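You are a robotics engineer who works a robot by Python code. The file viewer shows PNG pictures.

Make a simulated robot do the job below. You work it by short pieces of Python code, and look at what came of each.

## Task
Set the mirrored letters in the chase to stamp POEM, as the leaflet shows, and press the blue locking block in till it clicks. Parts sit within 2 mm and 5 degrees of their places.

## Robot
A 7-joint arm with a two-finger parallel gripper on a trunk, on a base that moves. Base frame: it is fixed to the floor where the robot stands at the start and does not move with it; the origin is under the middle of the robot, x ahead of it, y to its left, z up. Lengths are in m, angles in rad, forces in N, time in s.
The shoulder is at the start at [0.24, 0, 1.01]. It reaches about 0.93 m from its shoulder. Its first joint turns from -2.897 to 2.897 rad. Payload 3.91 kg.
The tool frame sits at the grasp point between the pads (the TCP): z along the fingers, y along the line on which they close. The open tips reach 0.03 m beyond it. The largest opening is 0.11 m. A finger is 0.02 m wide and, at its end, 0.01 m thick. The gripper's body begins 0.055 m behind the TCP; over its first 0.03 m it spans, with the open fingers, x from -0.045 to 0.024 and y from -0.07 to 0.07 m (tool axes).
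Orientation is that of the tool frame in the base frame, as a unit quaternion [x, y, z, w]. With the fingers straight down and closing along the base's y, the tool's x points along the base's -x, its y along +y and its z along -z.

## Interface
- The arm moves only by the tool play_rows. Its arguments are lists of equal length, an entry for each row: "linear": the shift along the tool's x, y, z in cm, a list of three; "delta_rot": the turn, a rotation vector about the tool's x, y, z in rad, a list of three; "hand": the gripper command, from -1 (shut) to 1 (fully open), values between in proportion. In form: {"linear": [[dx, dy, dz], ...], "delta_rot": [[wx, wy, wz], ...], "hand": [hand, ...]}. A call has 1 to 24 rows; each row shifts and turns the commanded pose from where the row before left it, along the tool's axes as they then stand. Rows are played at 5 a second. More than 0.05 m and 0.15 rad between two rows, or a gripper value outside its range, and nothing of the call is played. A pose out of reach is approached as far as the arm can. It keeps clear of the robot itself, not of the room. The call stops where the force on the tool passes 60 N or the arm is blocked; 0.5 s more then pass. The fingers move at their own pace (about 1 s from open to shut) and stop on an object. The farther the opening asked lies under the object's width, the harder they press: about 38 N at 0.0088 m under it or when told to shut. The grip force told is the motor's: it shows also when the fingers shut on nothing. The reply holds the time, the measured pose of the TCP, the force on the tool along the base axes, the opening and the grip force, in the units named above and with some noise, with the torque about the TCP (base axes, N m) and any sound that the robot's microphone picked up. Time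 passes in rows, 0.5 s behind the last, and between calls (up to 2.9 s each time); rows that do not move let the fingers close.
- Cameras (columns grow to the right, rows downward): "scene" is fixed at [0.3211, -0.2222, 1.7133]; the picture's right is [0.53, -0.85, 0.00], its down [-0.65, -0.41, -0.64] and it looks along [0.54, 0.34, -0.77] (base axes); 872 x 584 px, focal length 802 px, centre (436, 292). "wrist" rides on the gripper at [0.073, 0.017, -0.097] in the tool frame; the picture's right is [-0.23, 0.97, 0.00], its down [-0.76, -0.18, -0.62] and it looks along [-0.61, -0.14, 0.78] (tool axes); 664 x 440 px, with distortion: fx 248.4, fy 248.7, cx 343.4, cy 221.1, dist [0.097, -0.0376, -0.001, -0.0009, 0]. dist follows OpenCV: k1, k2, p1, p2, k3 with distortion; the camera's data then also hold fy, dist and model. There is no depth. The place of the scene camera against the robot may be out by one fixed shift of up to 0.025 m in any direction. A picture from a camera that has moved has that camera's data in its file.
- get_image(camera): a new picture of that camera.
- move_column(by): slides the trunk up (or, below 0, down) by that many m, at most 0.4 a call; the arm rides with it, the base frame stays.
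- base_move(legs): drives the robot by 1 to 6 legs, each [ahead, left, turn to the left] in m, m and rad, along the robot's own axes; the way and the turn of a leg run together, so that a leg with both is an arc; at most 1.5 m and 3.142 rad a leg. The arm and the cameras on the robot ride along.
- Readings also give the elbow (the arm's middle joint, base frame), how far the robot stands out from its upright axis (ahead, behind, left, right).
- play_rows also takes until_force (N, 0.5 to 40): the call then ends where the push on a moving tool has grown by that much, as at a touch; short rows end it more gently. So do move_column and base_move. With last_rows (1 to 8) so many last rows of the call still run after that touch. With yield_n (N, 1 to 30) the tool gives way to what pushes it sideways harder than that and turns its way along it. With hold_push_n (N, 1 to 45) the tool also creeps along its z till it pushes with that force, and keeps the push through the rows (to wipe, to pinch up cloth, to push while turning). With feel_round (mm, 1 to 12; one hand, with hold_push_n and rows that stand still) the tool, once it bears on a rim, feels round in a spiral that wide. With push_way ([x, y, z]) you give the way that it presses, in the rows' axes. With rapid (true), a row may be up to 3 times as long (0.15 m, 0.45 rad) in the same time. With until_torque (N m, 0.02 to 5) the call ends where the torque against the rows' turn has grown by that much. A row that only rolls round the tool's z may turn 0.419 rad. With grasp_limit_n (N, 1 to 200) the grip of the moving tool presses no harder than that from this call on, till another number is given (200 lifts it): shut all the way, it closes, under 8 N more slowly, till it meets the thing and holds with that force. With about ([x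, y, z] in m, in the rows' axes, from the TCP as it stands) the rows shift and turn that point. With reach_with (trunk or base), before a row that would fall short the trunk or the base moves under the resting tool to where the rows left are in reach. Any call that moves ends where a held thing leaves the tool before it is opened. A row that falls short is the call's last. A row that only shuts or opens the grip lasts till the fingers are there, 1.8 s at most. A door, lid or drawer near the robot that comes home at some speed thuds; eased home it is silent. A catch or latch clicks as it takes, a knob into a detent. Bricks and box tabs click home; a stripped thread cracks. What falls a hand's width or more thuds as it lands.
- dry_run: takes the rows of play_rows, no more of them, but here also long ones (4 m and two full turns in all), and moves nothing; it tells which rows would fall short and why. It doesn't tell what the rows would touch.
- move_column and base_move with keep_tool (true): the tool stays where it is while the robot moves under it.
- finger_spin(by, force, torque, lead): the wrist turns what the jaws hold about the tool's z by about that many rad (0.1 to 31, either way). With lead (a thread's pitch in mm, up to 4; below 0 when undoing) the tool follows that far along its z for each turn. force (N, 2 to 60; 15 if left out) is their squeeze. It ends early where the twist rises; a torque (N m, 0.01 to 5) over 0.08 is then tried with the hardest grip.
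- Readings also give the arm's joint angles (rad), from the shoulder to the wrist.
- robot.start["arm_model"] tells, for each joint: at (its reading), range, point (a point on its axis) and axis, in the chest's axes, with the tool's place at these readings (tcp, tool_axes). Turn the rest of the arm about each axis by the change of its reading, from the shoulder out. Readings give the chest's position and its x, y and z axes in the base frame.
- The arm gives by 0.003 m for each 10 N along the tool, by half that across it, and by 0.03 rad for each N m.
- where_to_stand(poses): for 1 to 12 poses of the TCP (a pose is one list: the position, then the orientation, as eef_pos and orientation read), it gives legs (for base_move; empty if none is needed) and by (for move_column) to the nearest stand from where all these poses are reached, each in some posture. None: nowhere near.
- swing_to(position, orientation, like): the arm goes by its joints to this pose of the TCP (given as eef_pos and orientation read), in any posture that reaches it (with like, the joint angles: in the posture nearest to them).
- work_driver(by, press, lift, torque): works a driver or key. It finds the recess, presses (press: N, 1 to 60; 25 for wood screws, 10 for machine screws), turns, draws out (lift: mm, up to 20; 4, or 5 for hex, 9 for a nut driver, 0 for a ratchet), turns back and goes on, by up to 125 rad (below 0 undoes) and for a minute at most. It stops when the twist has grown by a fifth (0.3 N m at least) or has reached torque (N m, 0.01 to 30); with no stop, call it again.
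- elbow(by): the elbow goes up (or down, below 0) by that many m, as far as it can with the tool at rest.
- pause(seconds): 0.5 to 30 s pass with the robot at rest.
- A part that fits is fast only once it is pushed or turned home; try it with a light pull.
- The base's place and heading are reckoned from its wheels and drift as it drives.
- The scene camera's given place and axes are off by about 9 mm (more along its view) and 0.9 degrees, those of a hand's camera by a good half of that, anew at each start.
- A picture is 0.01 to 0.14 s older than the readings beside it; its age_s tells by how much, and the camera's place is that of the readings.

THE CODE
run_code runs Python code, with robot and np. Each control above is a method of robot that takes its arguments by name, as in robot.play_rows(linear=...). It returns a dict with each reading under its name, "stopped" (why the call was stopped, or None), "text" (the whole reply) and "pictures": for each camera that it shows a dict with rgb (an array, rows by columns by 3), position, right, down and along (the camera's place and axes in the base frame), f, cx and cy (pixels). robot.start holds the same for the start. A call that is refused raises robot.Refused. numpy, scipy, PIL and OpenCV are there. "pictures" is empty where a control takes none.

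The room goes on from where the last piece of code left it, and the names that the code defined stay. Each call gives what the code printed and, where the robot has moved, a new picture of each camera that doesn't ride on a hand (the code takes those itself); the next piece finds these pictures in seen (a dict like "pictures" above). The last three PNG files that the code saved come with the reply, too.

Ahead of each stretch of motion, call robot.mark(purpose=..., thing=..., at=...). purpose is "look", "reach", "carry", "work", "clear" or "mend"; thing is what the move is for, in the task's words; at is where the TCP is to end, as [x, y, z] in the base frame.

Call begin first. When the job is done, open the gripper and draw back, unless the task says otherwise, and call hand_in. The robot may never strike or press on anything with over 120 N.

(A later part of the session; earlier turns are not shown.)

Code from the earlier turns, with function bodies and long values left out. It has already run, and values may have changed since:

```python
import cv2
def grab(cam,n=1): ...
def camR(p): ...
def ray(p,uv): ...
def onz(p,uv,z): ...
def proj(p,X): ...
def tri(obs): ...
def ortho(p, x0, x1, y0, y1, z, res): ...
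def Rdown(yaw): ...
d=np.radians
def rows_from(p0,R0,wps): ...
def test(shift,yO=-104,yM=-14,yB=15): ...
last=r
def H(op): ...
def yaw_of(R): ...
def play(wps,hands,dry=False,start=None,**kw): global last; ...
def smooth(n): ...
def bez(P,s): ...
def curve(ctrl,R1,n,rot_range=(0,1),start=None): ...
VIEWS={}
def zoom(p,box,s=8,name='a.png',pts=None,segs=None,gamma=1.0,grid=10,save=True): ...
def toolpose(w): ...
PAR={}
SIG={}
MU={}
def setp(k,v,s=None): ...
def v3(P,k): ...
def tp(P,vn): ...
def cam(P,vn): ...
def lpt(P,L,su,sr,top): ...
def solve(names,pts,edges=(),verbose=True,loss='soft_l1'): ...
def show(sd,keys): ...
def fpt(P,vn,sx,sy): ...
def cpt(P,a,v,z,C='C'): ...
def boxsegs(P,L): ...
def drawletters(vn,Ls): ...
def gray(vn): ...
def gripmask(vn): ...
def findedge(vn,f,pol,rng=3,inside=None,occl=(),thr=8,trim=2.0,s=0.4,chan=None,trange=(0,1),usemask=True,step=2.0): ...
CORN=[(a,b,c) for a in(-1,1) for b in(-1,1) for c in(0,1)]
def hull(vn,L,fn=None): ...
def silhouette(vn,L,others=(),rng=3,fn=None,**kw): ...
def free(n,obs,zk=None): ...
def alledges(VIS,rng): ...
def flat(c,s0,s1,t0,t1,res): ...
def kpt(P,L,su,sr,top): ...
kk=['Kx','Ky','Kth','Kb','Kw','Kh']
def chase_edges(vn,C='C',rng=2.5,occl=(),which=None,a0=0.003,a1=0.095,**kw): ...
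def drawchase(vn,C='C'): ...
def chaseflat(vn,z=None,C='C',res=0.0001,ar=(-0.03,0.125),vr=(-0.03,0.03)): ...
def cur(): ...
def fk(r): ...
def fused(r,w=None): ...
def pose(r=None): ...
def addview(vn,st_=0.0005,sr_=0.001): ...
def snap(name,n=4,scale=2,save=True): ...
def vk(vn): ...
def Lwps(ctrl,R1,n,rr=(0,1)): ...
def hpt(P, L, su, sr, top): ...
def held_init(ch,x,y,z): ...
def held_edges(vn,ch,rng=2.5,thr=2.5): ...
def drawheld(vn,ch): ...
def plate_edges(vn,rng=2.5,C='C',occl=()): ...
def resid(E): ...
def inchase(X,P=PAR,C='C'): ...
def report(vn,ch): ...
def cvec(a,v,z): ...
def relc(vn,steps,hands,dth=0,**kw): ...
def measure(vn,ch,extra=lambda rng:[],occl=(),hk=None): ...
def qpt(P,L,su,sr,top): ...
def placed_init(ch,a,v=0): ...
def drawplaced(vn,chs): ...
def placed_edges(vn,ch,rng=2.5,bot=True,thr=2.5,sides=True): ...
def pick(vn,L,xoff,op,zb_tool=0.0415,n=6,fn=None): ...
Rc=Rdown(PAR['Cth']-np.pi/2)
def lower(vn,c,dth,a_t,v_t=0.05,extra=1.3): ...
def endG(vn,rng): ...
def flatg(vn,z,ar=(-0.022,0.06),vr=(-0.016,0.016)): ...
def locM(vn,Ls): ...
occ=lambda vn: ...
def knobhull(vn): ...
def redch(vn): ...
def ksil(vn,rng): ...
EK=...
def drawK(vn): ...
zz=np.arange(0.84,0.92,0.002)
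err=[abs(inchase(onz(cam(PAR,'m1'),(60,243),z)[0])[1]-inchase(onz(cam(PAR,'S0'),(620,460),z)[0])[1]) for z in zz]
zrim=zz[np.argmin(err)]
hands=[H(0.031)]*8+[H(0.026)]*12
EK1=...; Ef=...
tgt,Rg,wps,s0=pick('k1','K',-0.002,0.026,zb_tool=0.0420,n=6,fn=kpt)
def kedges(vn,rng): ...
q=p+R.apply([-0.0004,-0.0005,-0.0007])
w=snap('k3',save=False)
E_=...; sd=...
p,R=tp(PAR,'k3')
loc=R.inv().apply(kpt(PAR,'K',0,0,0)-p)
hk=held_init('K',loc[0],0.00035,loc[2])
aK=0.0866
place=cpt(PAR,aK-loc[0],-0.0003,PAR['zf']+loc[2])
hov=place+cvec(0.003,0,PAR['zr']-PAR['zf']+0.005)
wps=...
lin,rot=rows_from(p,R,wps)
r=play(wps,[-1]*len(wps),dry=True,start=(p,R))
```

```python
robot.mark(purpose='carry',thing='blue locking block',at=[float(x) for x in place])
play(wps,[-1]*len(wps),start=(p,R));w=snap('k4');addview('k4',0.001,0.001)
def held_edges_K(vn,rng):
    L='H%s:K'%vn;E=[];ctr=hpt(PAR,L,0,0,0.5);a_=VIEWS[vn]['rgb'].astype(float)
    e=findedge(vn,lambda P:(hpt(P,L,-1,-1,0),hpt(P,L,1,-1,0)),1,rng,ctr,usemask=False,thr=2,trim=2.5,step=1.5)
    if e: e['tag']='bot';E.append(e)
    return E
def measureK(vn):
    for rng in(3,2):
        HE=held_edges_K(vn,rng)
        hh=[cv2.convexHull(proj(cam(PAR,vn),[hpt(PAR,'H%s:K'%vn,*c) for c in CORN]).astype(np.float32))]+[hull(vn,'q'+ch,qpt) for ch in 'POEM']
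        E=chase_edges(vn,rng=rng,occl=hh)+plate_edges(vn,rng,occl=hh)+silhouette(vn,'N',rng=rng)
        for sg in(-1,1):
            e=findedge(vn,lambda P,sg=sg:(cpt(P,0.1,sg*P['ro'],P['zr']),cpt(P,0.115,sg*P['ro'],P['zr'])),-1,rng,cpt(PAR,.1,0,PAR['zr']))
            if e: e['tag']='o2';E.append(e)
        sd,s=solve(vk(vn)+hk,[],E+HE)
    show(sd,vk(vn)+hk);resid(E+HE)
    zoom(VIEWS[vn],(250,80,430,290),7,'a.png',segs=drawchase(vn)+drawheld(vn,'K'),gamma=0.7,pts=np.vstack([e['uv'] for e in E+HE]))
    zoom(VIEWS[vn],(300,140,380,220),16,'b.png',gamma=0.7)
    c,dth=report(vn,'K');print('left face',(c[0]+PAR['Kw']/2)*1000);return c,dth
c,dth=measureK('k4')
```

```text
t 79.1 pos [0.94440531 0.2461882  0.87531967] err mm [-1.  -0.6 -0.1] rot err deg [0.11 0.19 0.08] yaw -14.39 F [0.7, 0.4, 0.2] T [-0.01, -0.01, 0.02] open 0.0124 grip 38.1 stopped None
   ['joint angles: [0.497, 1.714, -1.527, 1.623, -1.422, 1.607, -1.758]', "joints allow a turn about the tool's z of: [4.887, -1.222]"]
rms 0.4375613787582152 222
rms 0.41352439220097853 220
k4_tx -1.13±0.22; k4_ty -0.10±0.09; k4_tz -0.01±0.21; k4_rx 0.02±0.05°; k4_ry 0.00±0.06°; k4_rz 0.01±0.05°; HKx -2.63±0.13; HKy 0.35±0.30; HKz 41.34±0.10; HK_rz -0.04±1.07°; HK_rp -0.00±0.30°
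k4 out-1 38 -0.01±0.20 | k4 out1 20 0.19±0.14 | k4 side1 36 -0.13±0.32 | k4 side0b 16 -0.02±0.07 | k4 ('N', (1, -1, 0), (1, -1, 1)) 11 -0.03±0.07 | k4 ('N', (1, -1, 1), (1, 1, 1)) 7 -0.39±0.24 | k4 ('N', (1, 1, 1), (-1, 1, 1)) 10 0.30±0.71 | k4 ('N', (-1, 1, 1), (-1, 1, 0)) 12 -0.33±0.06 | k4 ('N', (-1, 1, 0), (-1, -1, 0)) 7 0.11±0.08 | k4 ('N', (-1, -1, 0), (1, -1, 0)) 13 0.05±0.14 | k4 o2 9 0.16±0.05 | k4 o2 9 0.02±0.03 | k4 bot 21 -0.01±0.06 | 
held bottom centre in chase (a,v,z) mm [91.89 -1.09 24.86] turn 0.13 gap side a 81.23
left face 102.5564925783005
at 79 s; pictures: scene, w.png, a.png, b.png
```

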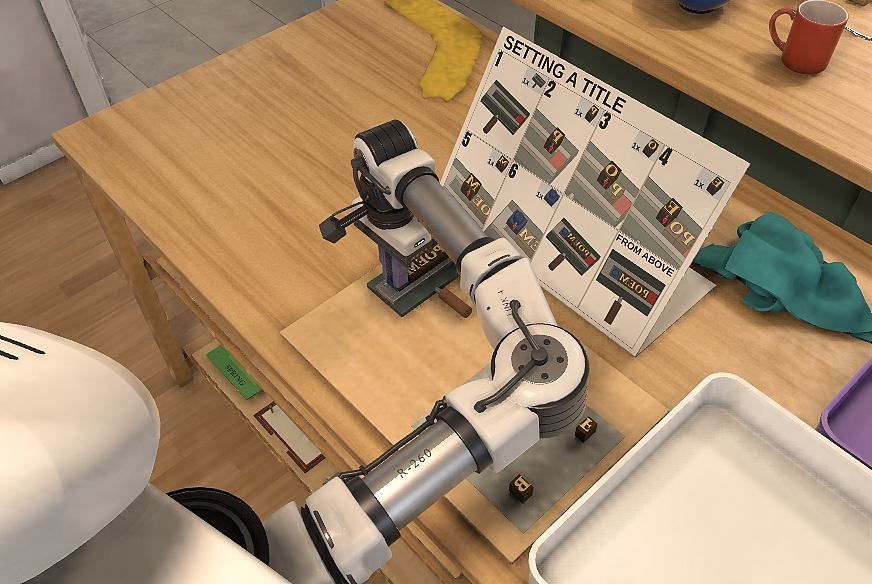

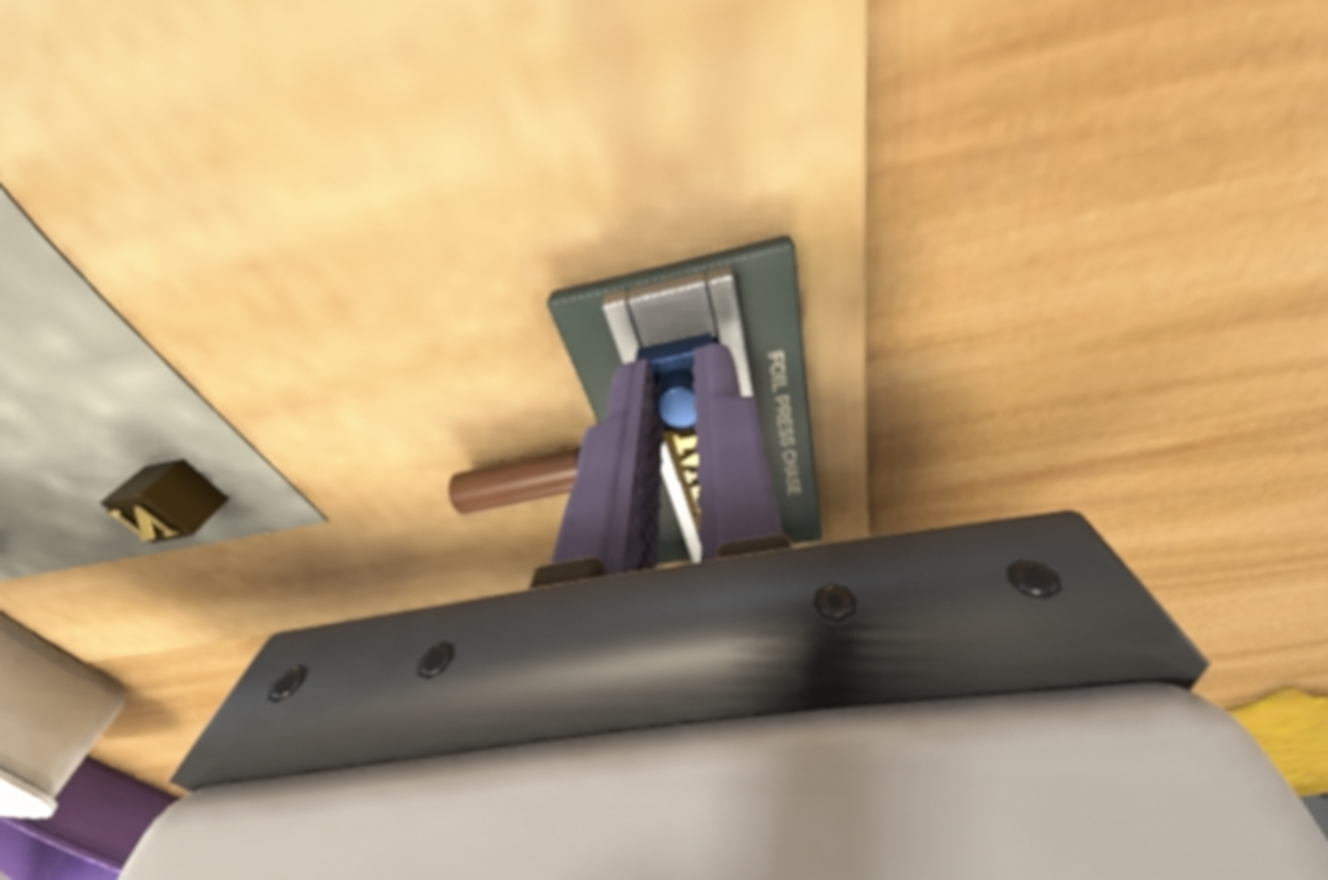

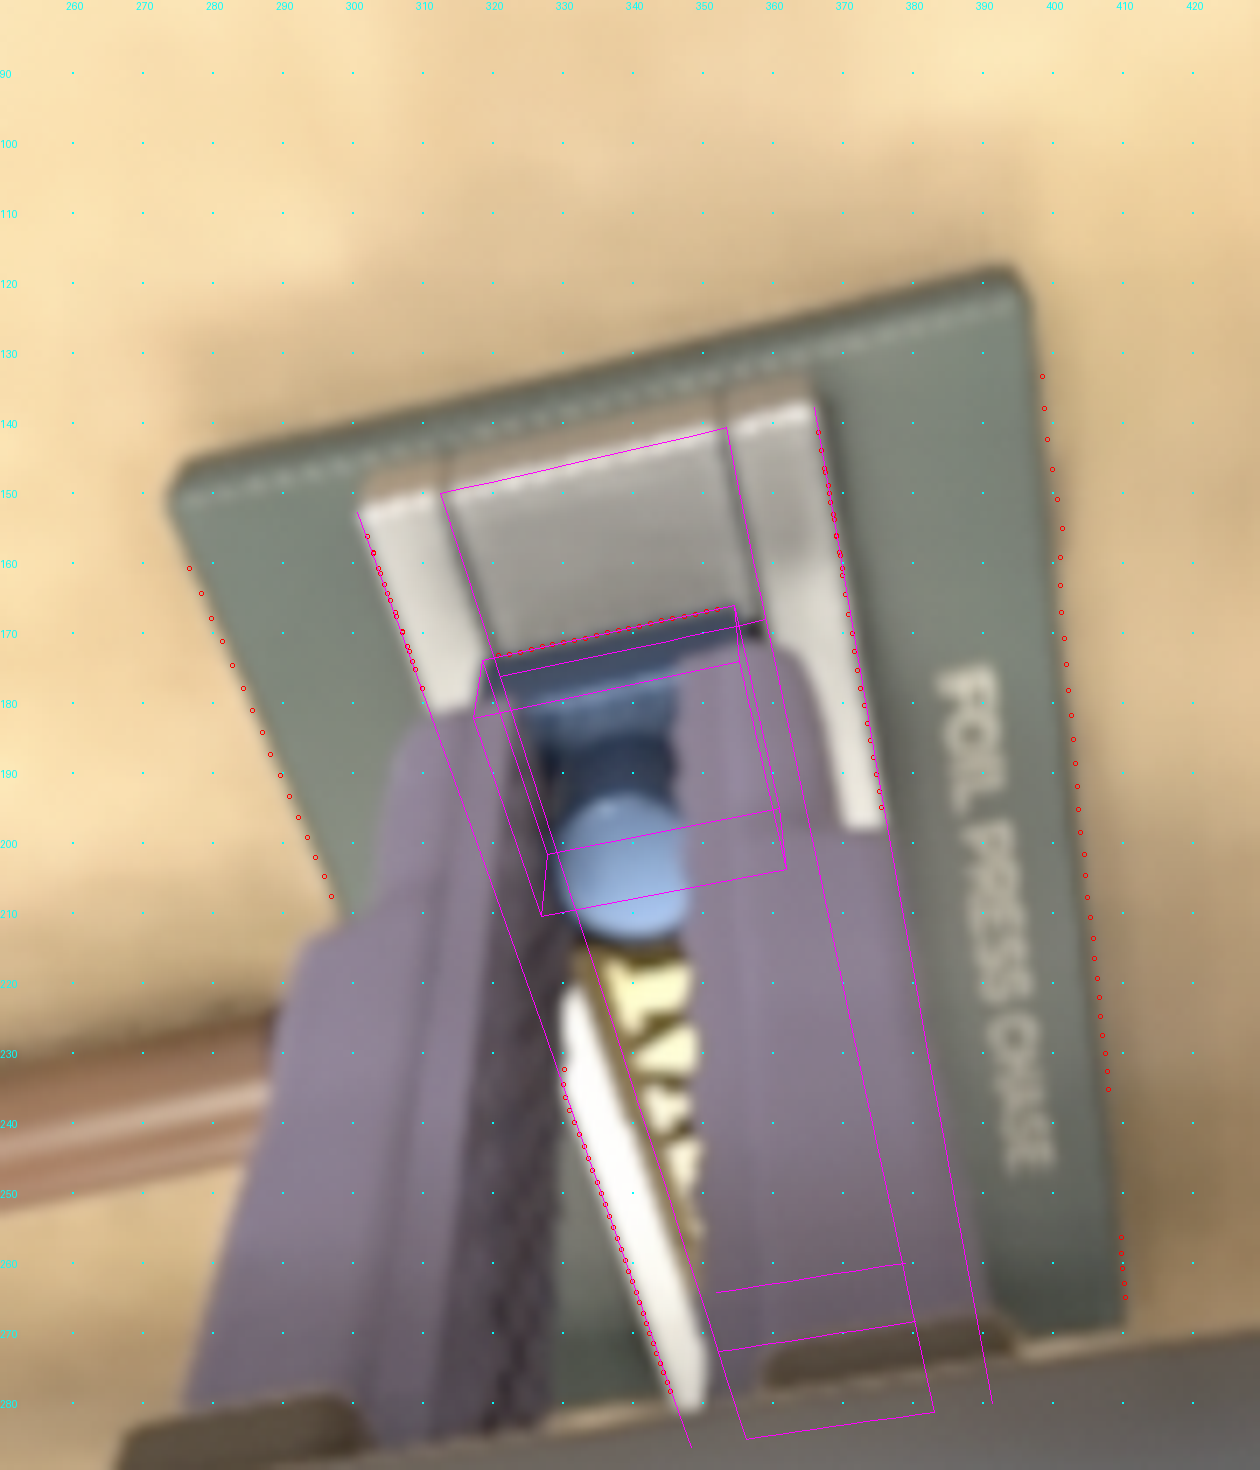

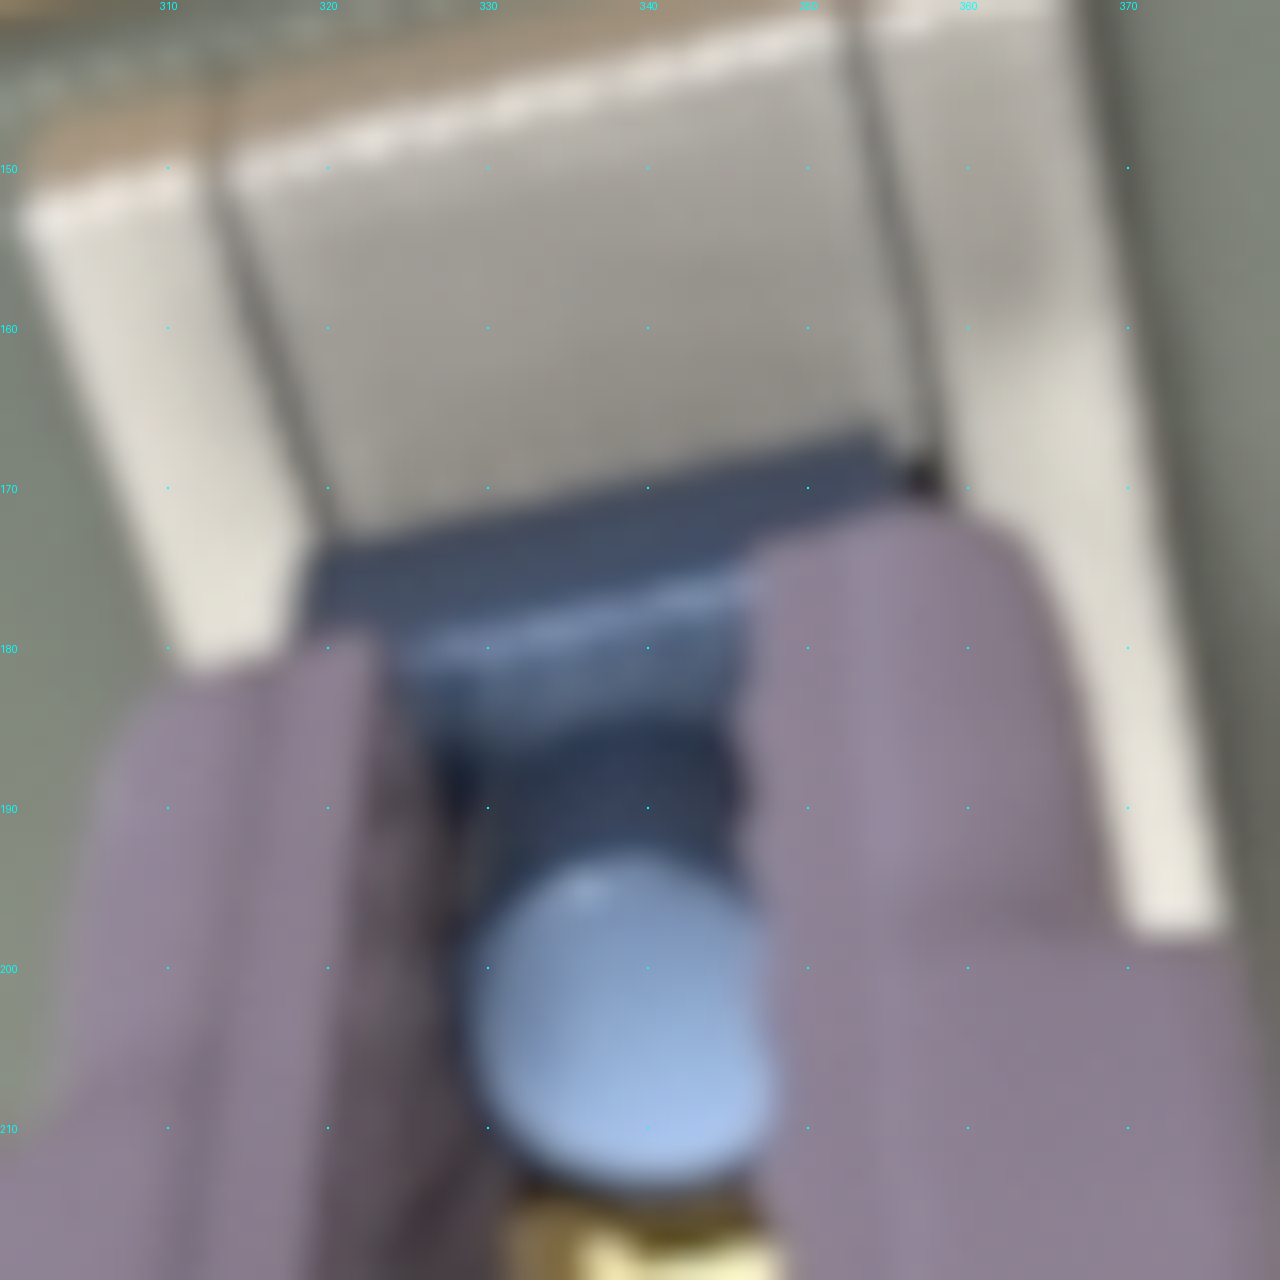

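```python
setp('pe1',0.1175)
def pend(vn,rng=3):
    e=findedge(vn,lambda P:(cpt(P,P['pe1'],-0.035,0.001),cpt(P,P['pe1'],0.035,0.001)),1,rng,cpt(PAR,.05,0,0.001),step=3)
    if e: e['tag']='pend';return [e]
    return []
for vn in ['m4','m5','e7']:
    sd,s=solve(['pe1'],[],pend(vn),verbose=False);print(vn,PAR['pe1'])
sd,s=solve(['pe1'],[],pend('m4')+pend('m5'),verbose=False)
_pe=plate_edges
def plate_edges(vn,rng=2.5,C='C',occl=()): return _pe(vn,rng,C,occl)+pend(vn,rng)
c,dth=measureK('k4')
c_=c*1000;da=97.35-(c_[0]+PAR['Kw']*500);dv=0.05-c_[1];dz=21.6-c_[2]
print(da,dv,dz)
relc('k4',[(da*0.35,dv*0.5,dz*0.25),(da*0.75,dv,dz*0.6),(da,dv,dz*0.9),(da,dv,dz)],[-1]*4,until_force=6)
w=snap('k5');addview('k5',0.001,0.001)
c,dth=measureK('k5')
```

```text
m4 0.11767416382339438
m5 0.11773040472258582
e7 0.11792421947158915
rms 0.4214339433014205 255
rms 0.3874344923621453 253
k4_tx -1.23±0.13; k4_ty -0.07±0.07; k4_tz -0.03±0.21; k4_rx 0.01±0.05°; k4_ry 0.00±0.06°; k4_rz 0.03±0.03°; HKx -2.63±0.13; HKy 0.35±0.30; HKz 41.34±0.10; HK_rz -0.04±1.07°; HK_rp -0.00±0.30°
k4 out-1 38 0.02±0.18 | k4 out1 20 0.19±0.14 | k4 side1 35 -0.14±0.32 | k4 side0b 16 -0.01±0.07 | k4 pend 34 0.04±0.06 | k4 ('N', (1, -1, 0), (1, -1, 1)) 11 -0.02±0.07 | k4 ('N', (1, -1, 1), (1, 1, 1)) 7 -0.38±0.24 | k4 ('N', (1, 1, 1), (-1, 1, 1)) 10 0.30±0.72 | k4 ('N', (-1, 1, 1), (-1, 1, 0)) 12 -0.34±0.06 | k4 ('N', (-1, 1, 0), (-1, -1, 0)) 7 0.10±0.08 | k4 ('N', (-1, -1, 0), (1, -1, 0)) 13 0.05±0.14 | k4 o2 9 0.16±0.05 | k4 o2 9 0.02±0.04 | k4 bot 21 -0.01±0.06 | 
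held bottom centre in chase (a,v,z) mm [91.99 -1.09 24.85] turn 0.16 gap side a 81.33
left face 102.65590818938095
-5.305908189380943 1.1367309194822242 -3.246411684350644
t 80.1 pos [0.94894582 0.24597785 0.87299293] err mm [0.3 0.1 0.9] rot err deg [-0.   -0.03 -0.04] yaw -14.4 F [0.5, 0.1, -1.8] T [0.02, 0.0, -0.02] open 0.0124 grip 37.7 stopped None
   ['joint angles: [0.49, 1.71, -1.532, 1.604, -1.428, 1.604, -1.77]', "joints allow a turn about the tool's z of: [4.887, -1.222]"]
rms 0.4593971269117838 268
rms 0.4267953067624472 262
k5_tx -0.17±0.10; k5_ty 0.23±0.07; k5_tz -0.16±0.17; k5_rx 0.04±0.04°; k5_ry 0.00±0.05°; k5_rz 0.01±0.03°; HKx -2.90±1.00; HKy 0.35±0.30; HKz 41.34±0.10; HK_rz 0.00±3.00°; HK_rp 0.00±0.30°
k5 out-1 38 0.02±0.36 | k5 out1 22 0.11±0.16 | k5 gi 15 0.40±0.14 | k5 endR1 5 0.04±0.05 | k5 endR0 4 -0.03±0.03 | k5 side1 32 -0.18±0.32 | k5 side0b 18 -0.05±0.10 | k5 pend 35 0.34±0.04 | k5 ('N', (1, -1, 0), (1, -1, 1)) 11 -0.07±0.04 | k5 ('N', (1, -1, 1), (1, 1, 1)) 7 -0.32±0.21 | k5 ('N', (1, 1, 1), (-1, 1, 1)) 11 0.18±0.80 | k5 ('N', (-1, 1, 1), (-1, 1, 0)) 13 -0.33±0.05 | k5 ('N', (-1, 1, 0), (-1, -1, 0)) 7 0.09±0.05 | k5 ('N', (-1, -1, 0), (1, -1, 0)) 13 -0.01±0.11 | k5 o2 10 -0.01±0.09 | k5 o2 10 -0.05±0.08 | 
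held bottom centre in chase (a,v,z) mm [86.31  0.43 22.39] turn 0.08 gap side a 75.65
left face 96.97714966323784
at 80 s; pictures: scene, w.png, a.png, b.png
```

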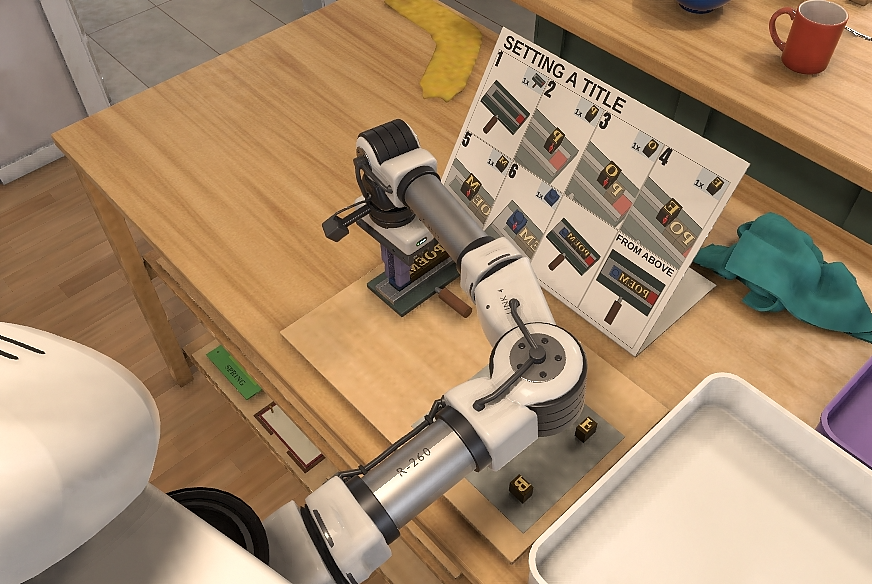

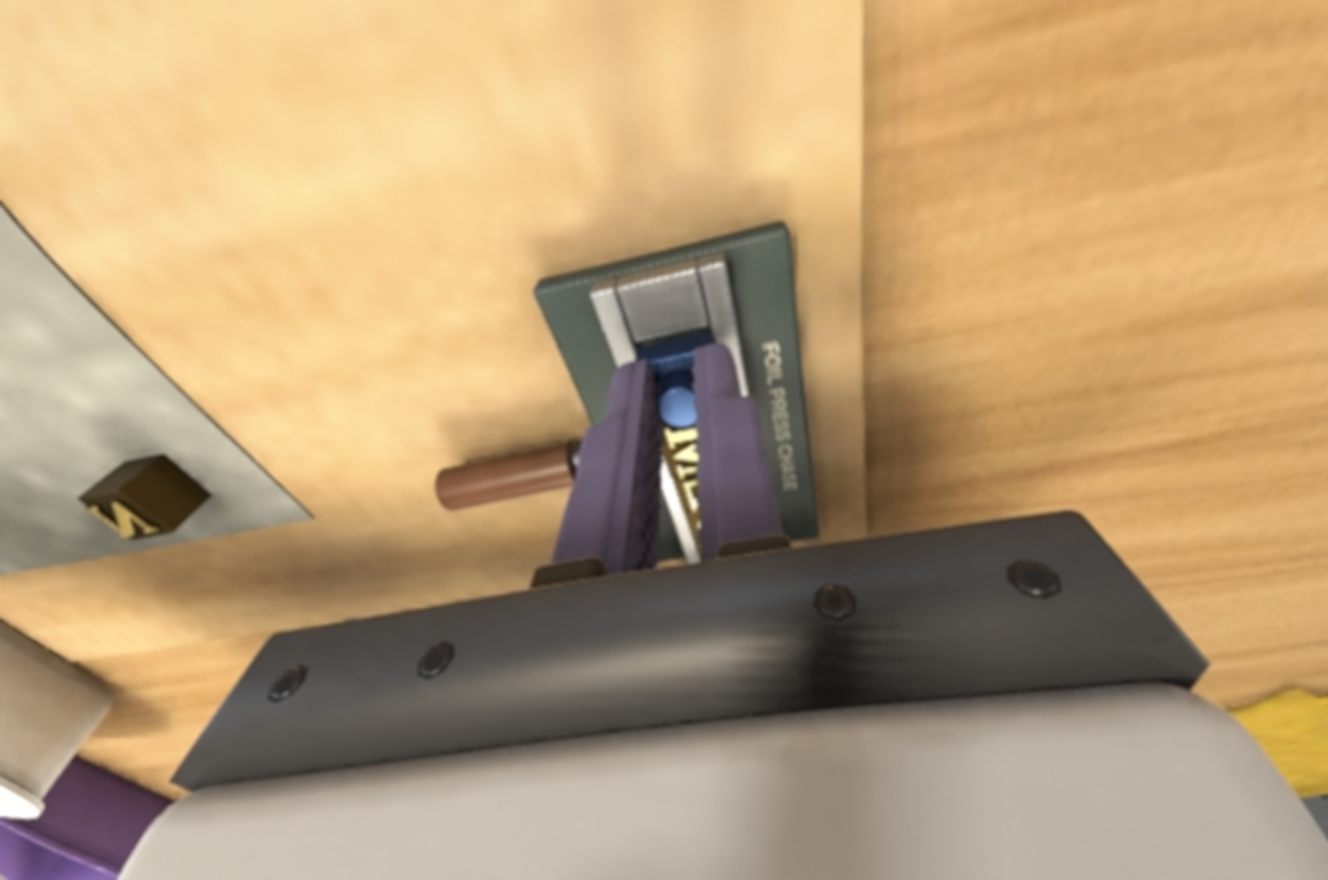

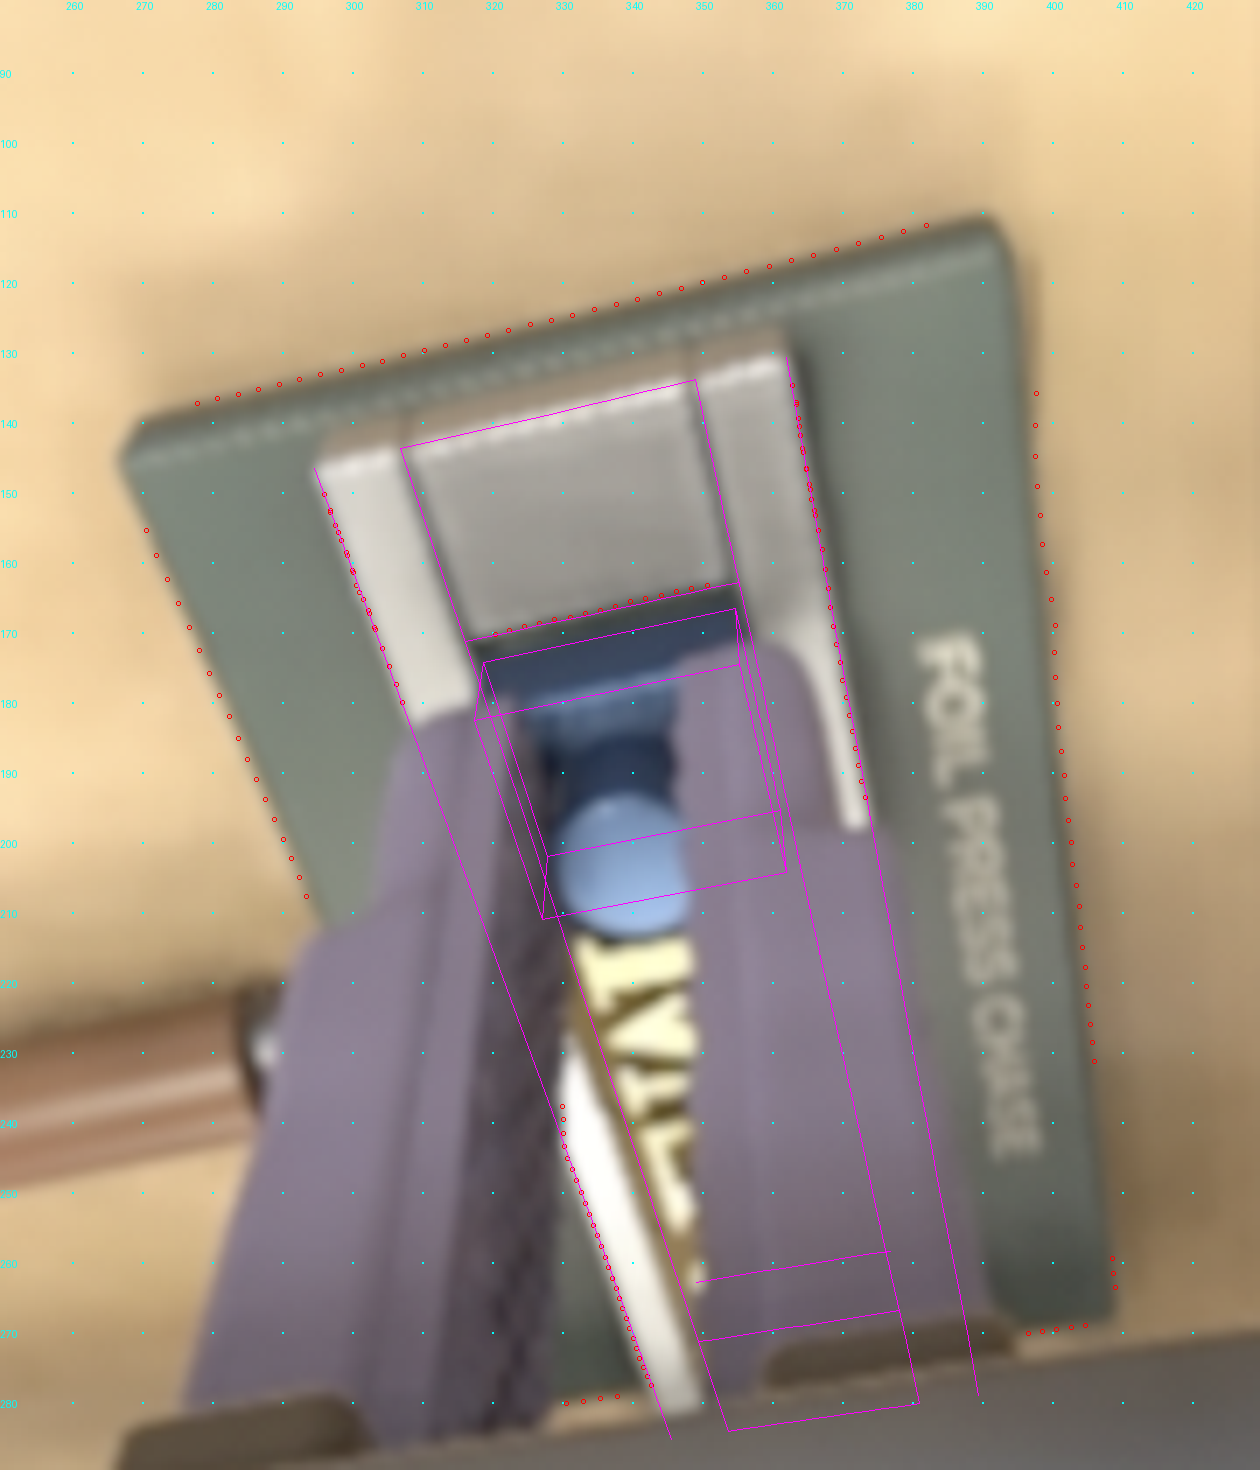

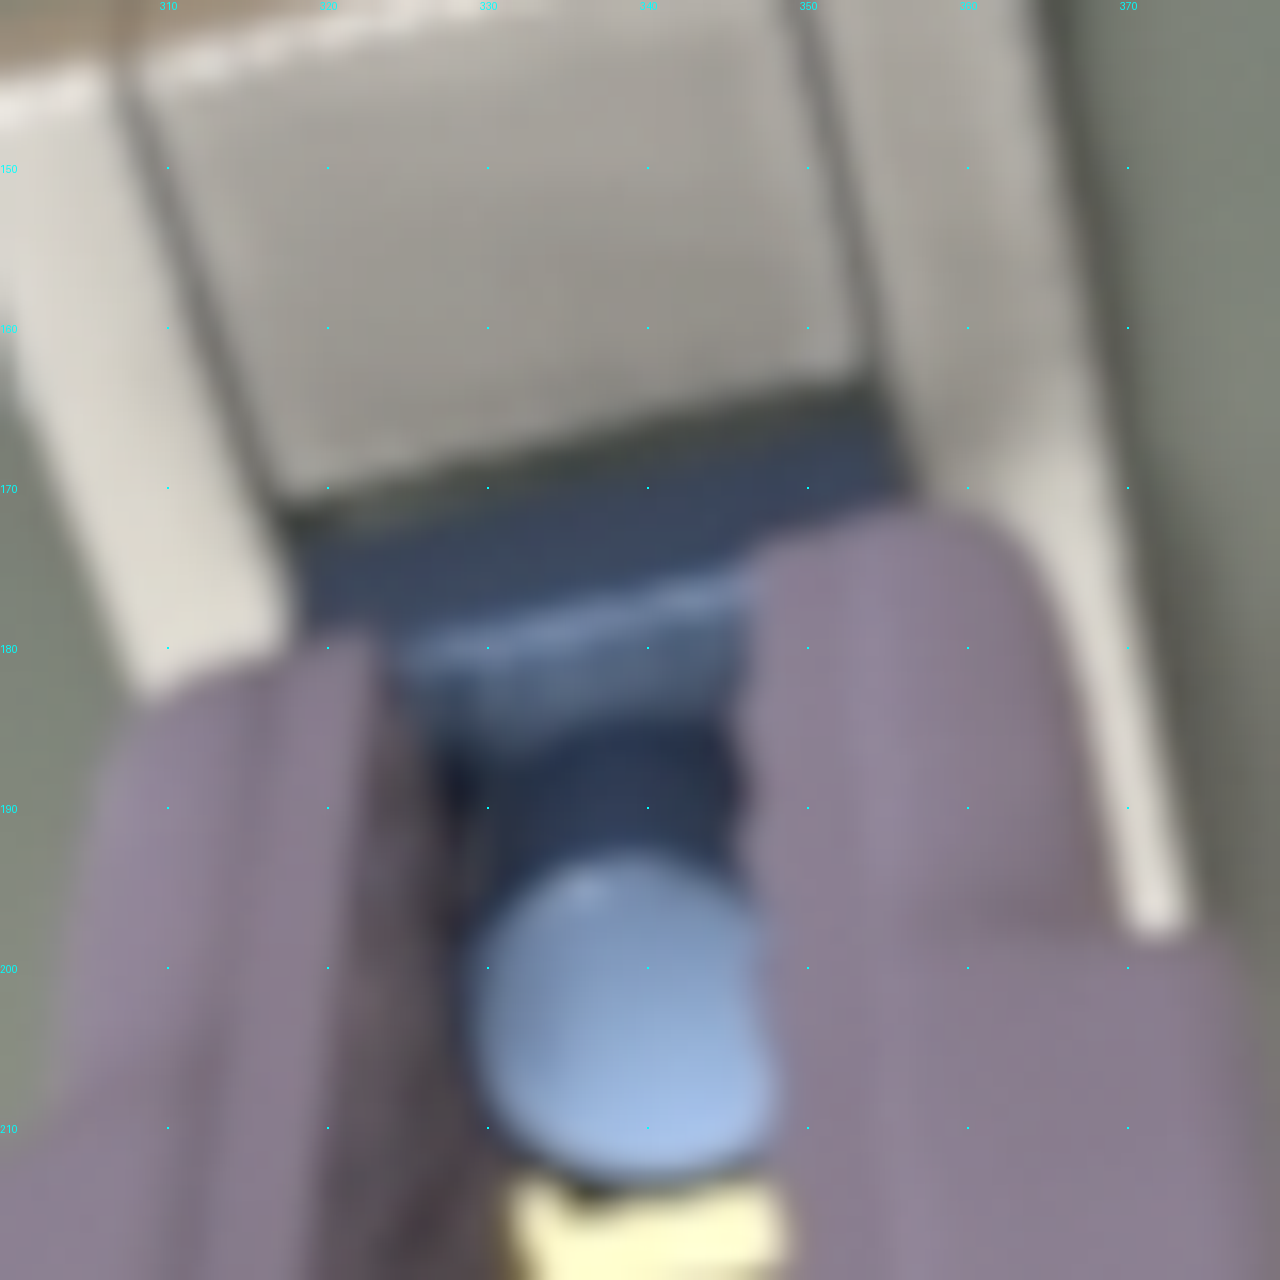

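```python
SIG['HKx']=0.0001;MU['HKx']=-0.00263;SIG['HK_rz']=d(0.3)
steps=[(0,-0.35,-1.0),(0,-0.35,-2.3),(0,-0.35,-3.7),(0,-0.35,-5.3),(0,-0.35,-7),(0,-0.35,-8.5),(0,-0.35,-9.8),(0,-0.35,-10.8),(0,-0.35,-11.8),(0,-0.35,-11.8),(0,-0.35,-11.8)]
r=relc('k5',steps,[-1]*len(steps),until_force=9)
print(r['text'])
w=snap('k6');addview('k6',0.001,0.001)
def held_edges_K(vn,rng): return []
c,dth=measureK('k6')
```

```text
t 82.5 pos [0.94813727 0.24640323 0.86232245] err mm [-0.6  0.5  1.3] rot err deg [-0.15  0.15 -0.04] yaw -14.43 F [-4.4, 0.2, 4.6] T [-0.02, 0.1, -0.02] open 0.0124 grip 37.9 stopped None
   ['mean force: [-4.85, -0.34, 3.2]', 'joint angles: [0.489, 1.696, -1.546, 1.607, -1.438, 1.593, -1.768]', "joints allow a turn about the tool's z of: [4.887, -1.222]", 'heard: snap']
clock: 82.5
eef_pos: [0.9488, 0.2462, 0.8624]
orientation: [0.125, 0.992, 0.0, -0.003]
wrist_force: [-4.4, 0.2, 4.6]
mean force: [-4.85, -0.34, 3.2]
ft_torque: [-0.02, 0.1, -0.02]
opening: 0.0124
grip_force: 37.9
joint angles: [0.489, 1.696, -1.546, 1.607, -1.438, 1.593, -1.768]
elbow: [0.7623, -0.0636, 1.0563]
joints allow a turn about the tool's z of: [4.887, -1.222]
trunk travel left (down, up): [-0.524, 0.158]
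robot x, y, heading: [0.1957, 0.0713, -0.003]
stands out: [0.808, 0.34, 0.34, 0.34]
chest position: [0.3297, 0.0734, 1.01]
chest axes: [[1.0, 0.0008, 0.0006], [-0.0008, 1.0, 0.0], [-0.0006, 0.0, 1.0]]
heard: snap
rms 0.41677046555620295 235
rms 0.4102632185093905 233
k6_tx -0.23±0.12; k6_ty -0.25±0.06; k6_tz 0.28±0.20; k6_rx 0.03±0.05°; k6_ry -0.01±0.06°; k6_rz 0.08±0.03°; HKx -2.63±0.10; HKy 0.35±0.30; HKz 41.34±0.10; HK_rz 0.00±0.30°; HK_rp 0.00±0.30°
k6 out-1 30 0.14±0.35 | k6 out1 19 0.13±0.20 | k6 side1 34 0.02±0.19 | k6 side0b 17 0.06±0.07 | k6 pend 37 0.09±0.04 | k6 ('N', (1, -1, 0), (1, -1, 1)) 12 -0.04±0.10 | k6 ('N', (1, -1, 1), (1, 1, 1)) 7 -0.33±0.25 | k6 ('N', (1, 1, 1), (-1, 1, 1)) 11 0.13±0.74 | k6 ('N', (-1, 1, 1), (-1, 1, 0)) 14 -0.37±0.05 | k6 ('N', (-1, 1, 0), (-1, -1, 0)) 7 0.06±0.07 | k6 ('N', (-1, -1, 0), (1, -1, 0)) 14 -0.06±0.12 | k6 o2 10 0.13±0.03 | k6 o2 10 0.08±0.06 | 
held bottom centre in chase (a,v,z) mm [87.49  0.05 12.15] turn 0.12 gap side a 76.83
left face 98.15857451044667
at 83 s; pictures: scene, w.png, a.png, b.png
```

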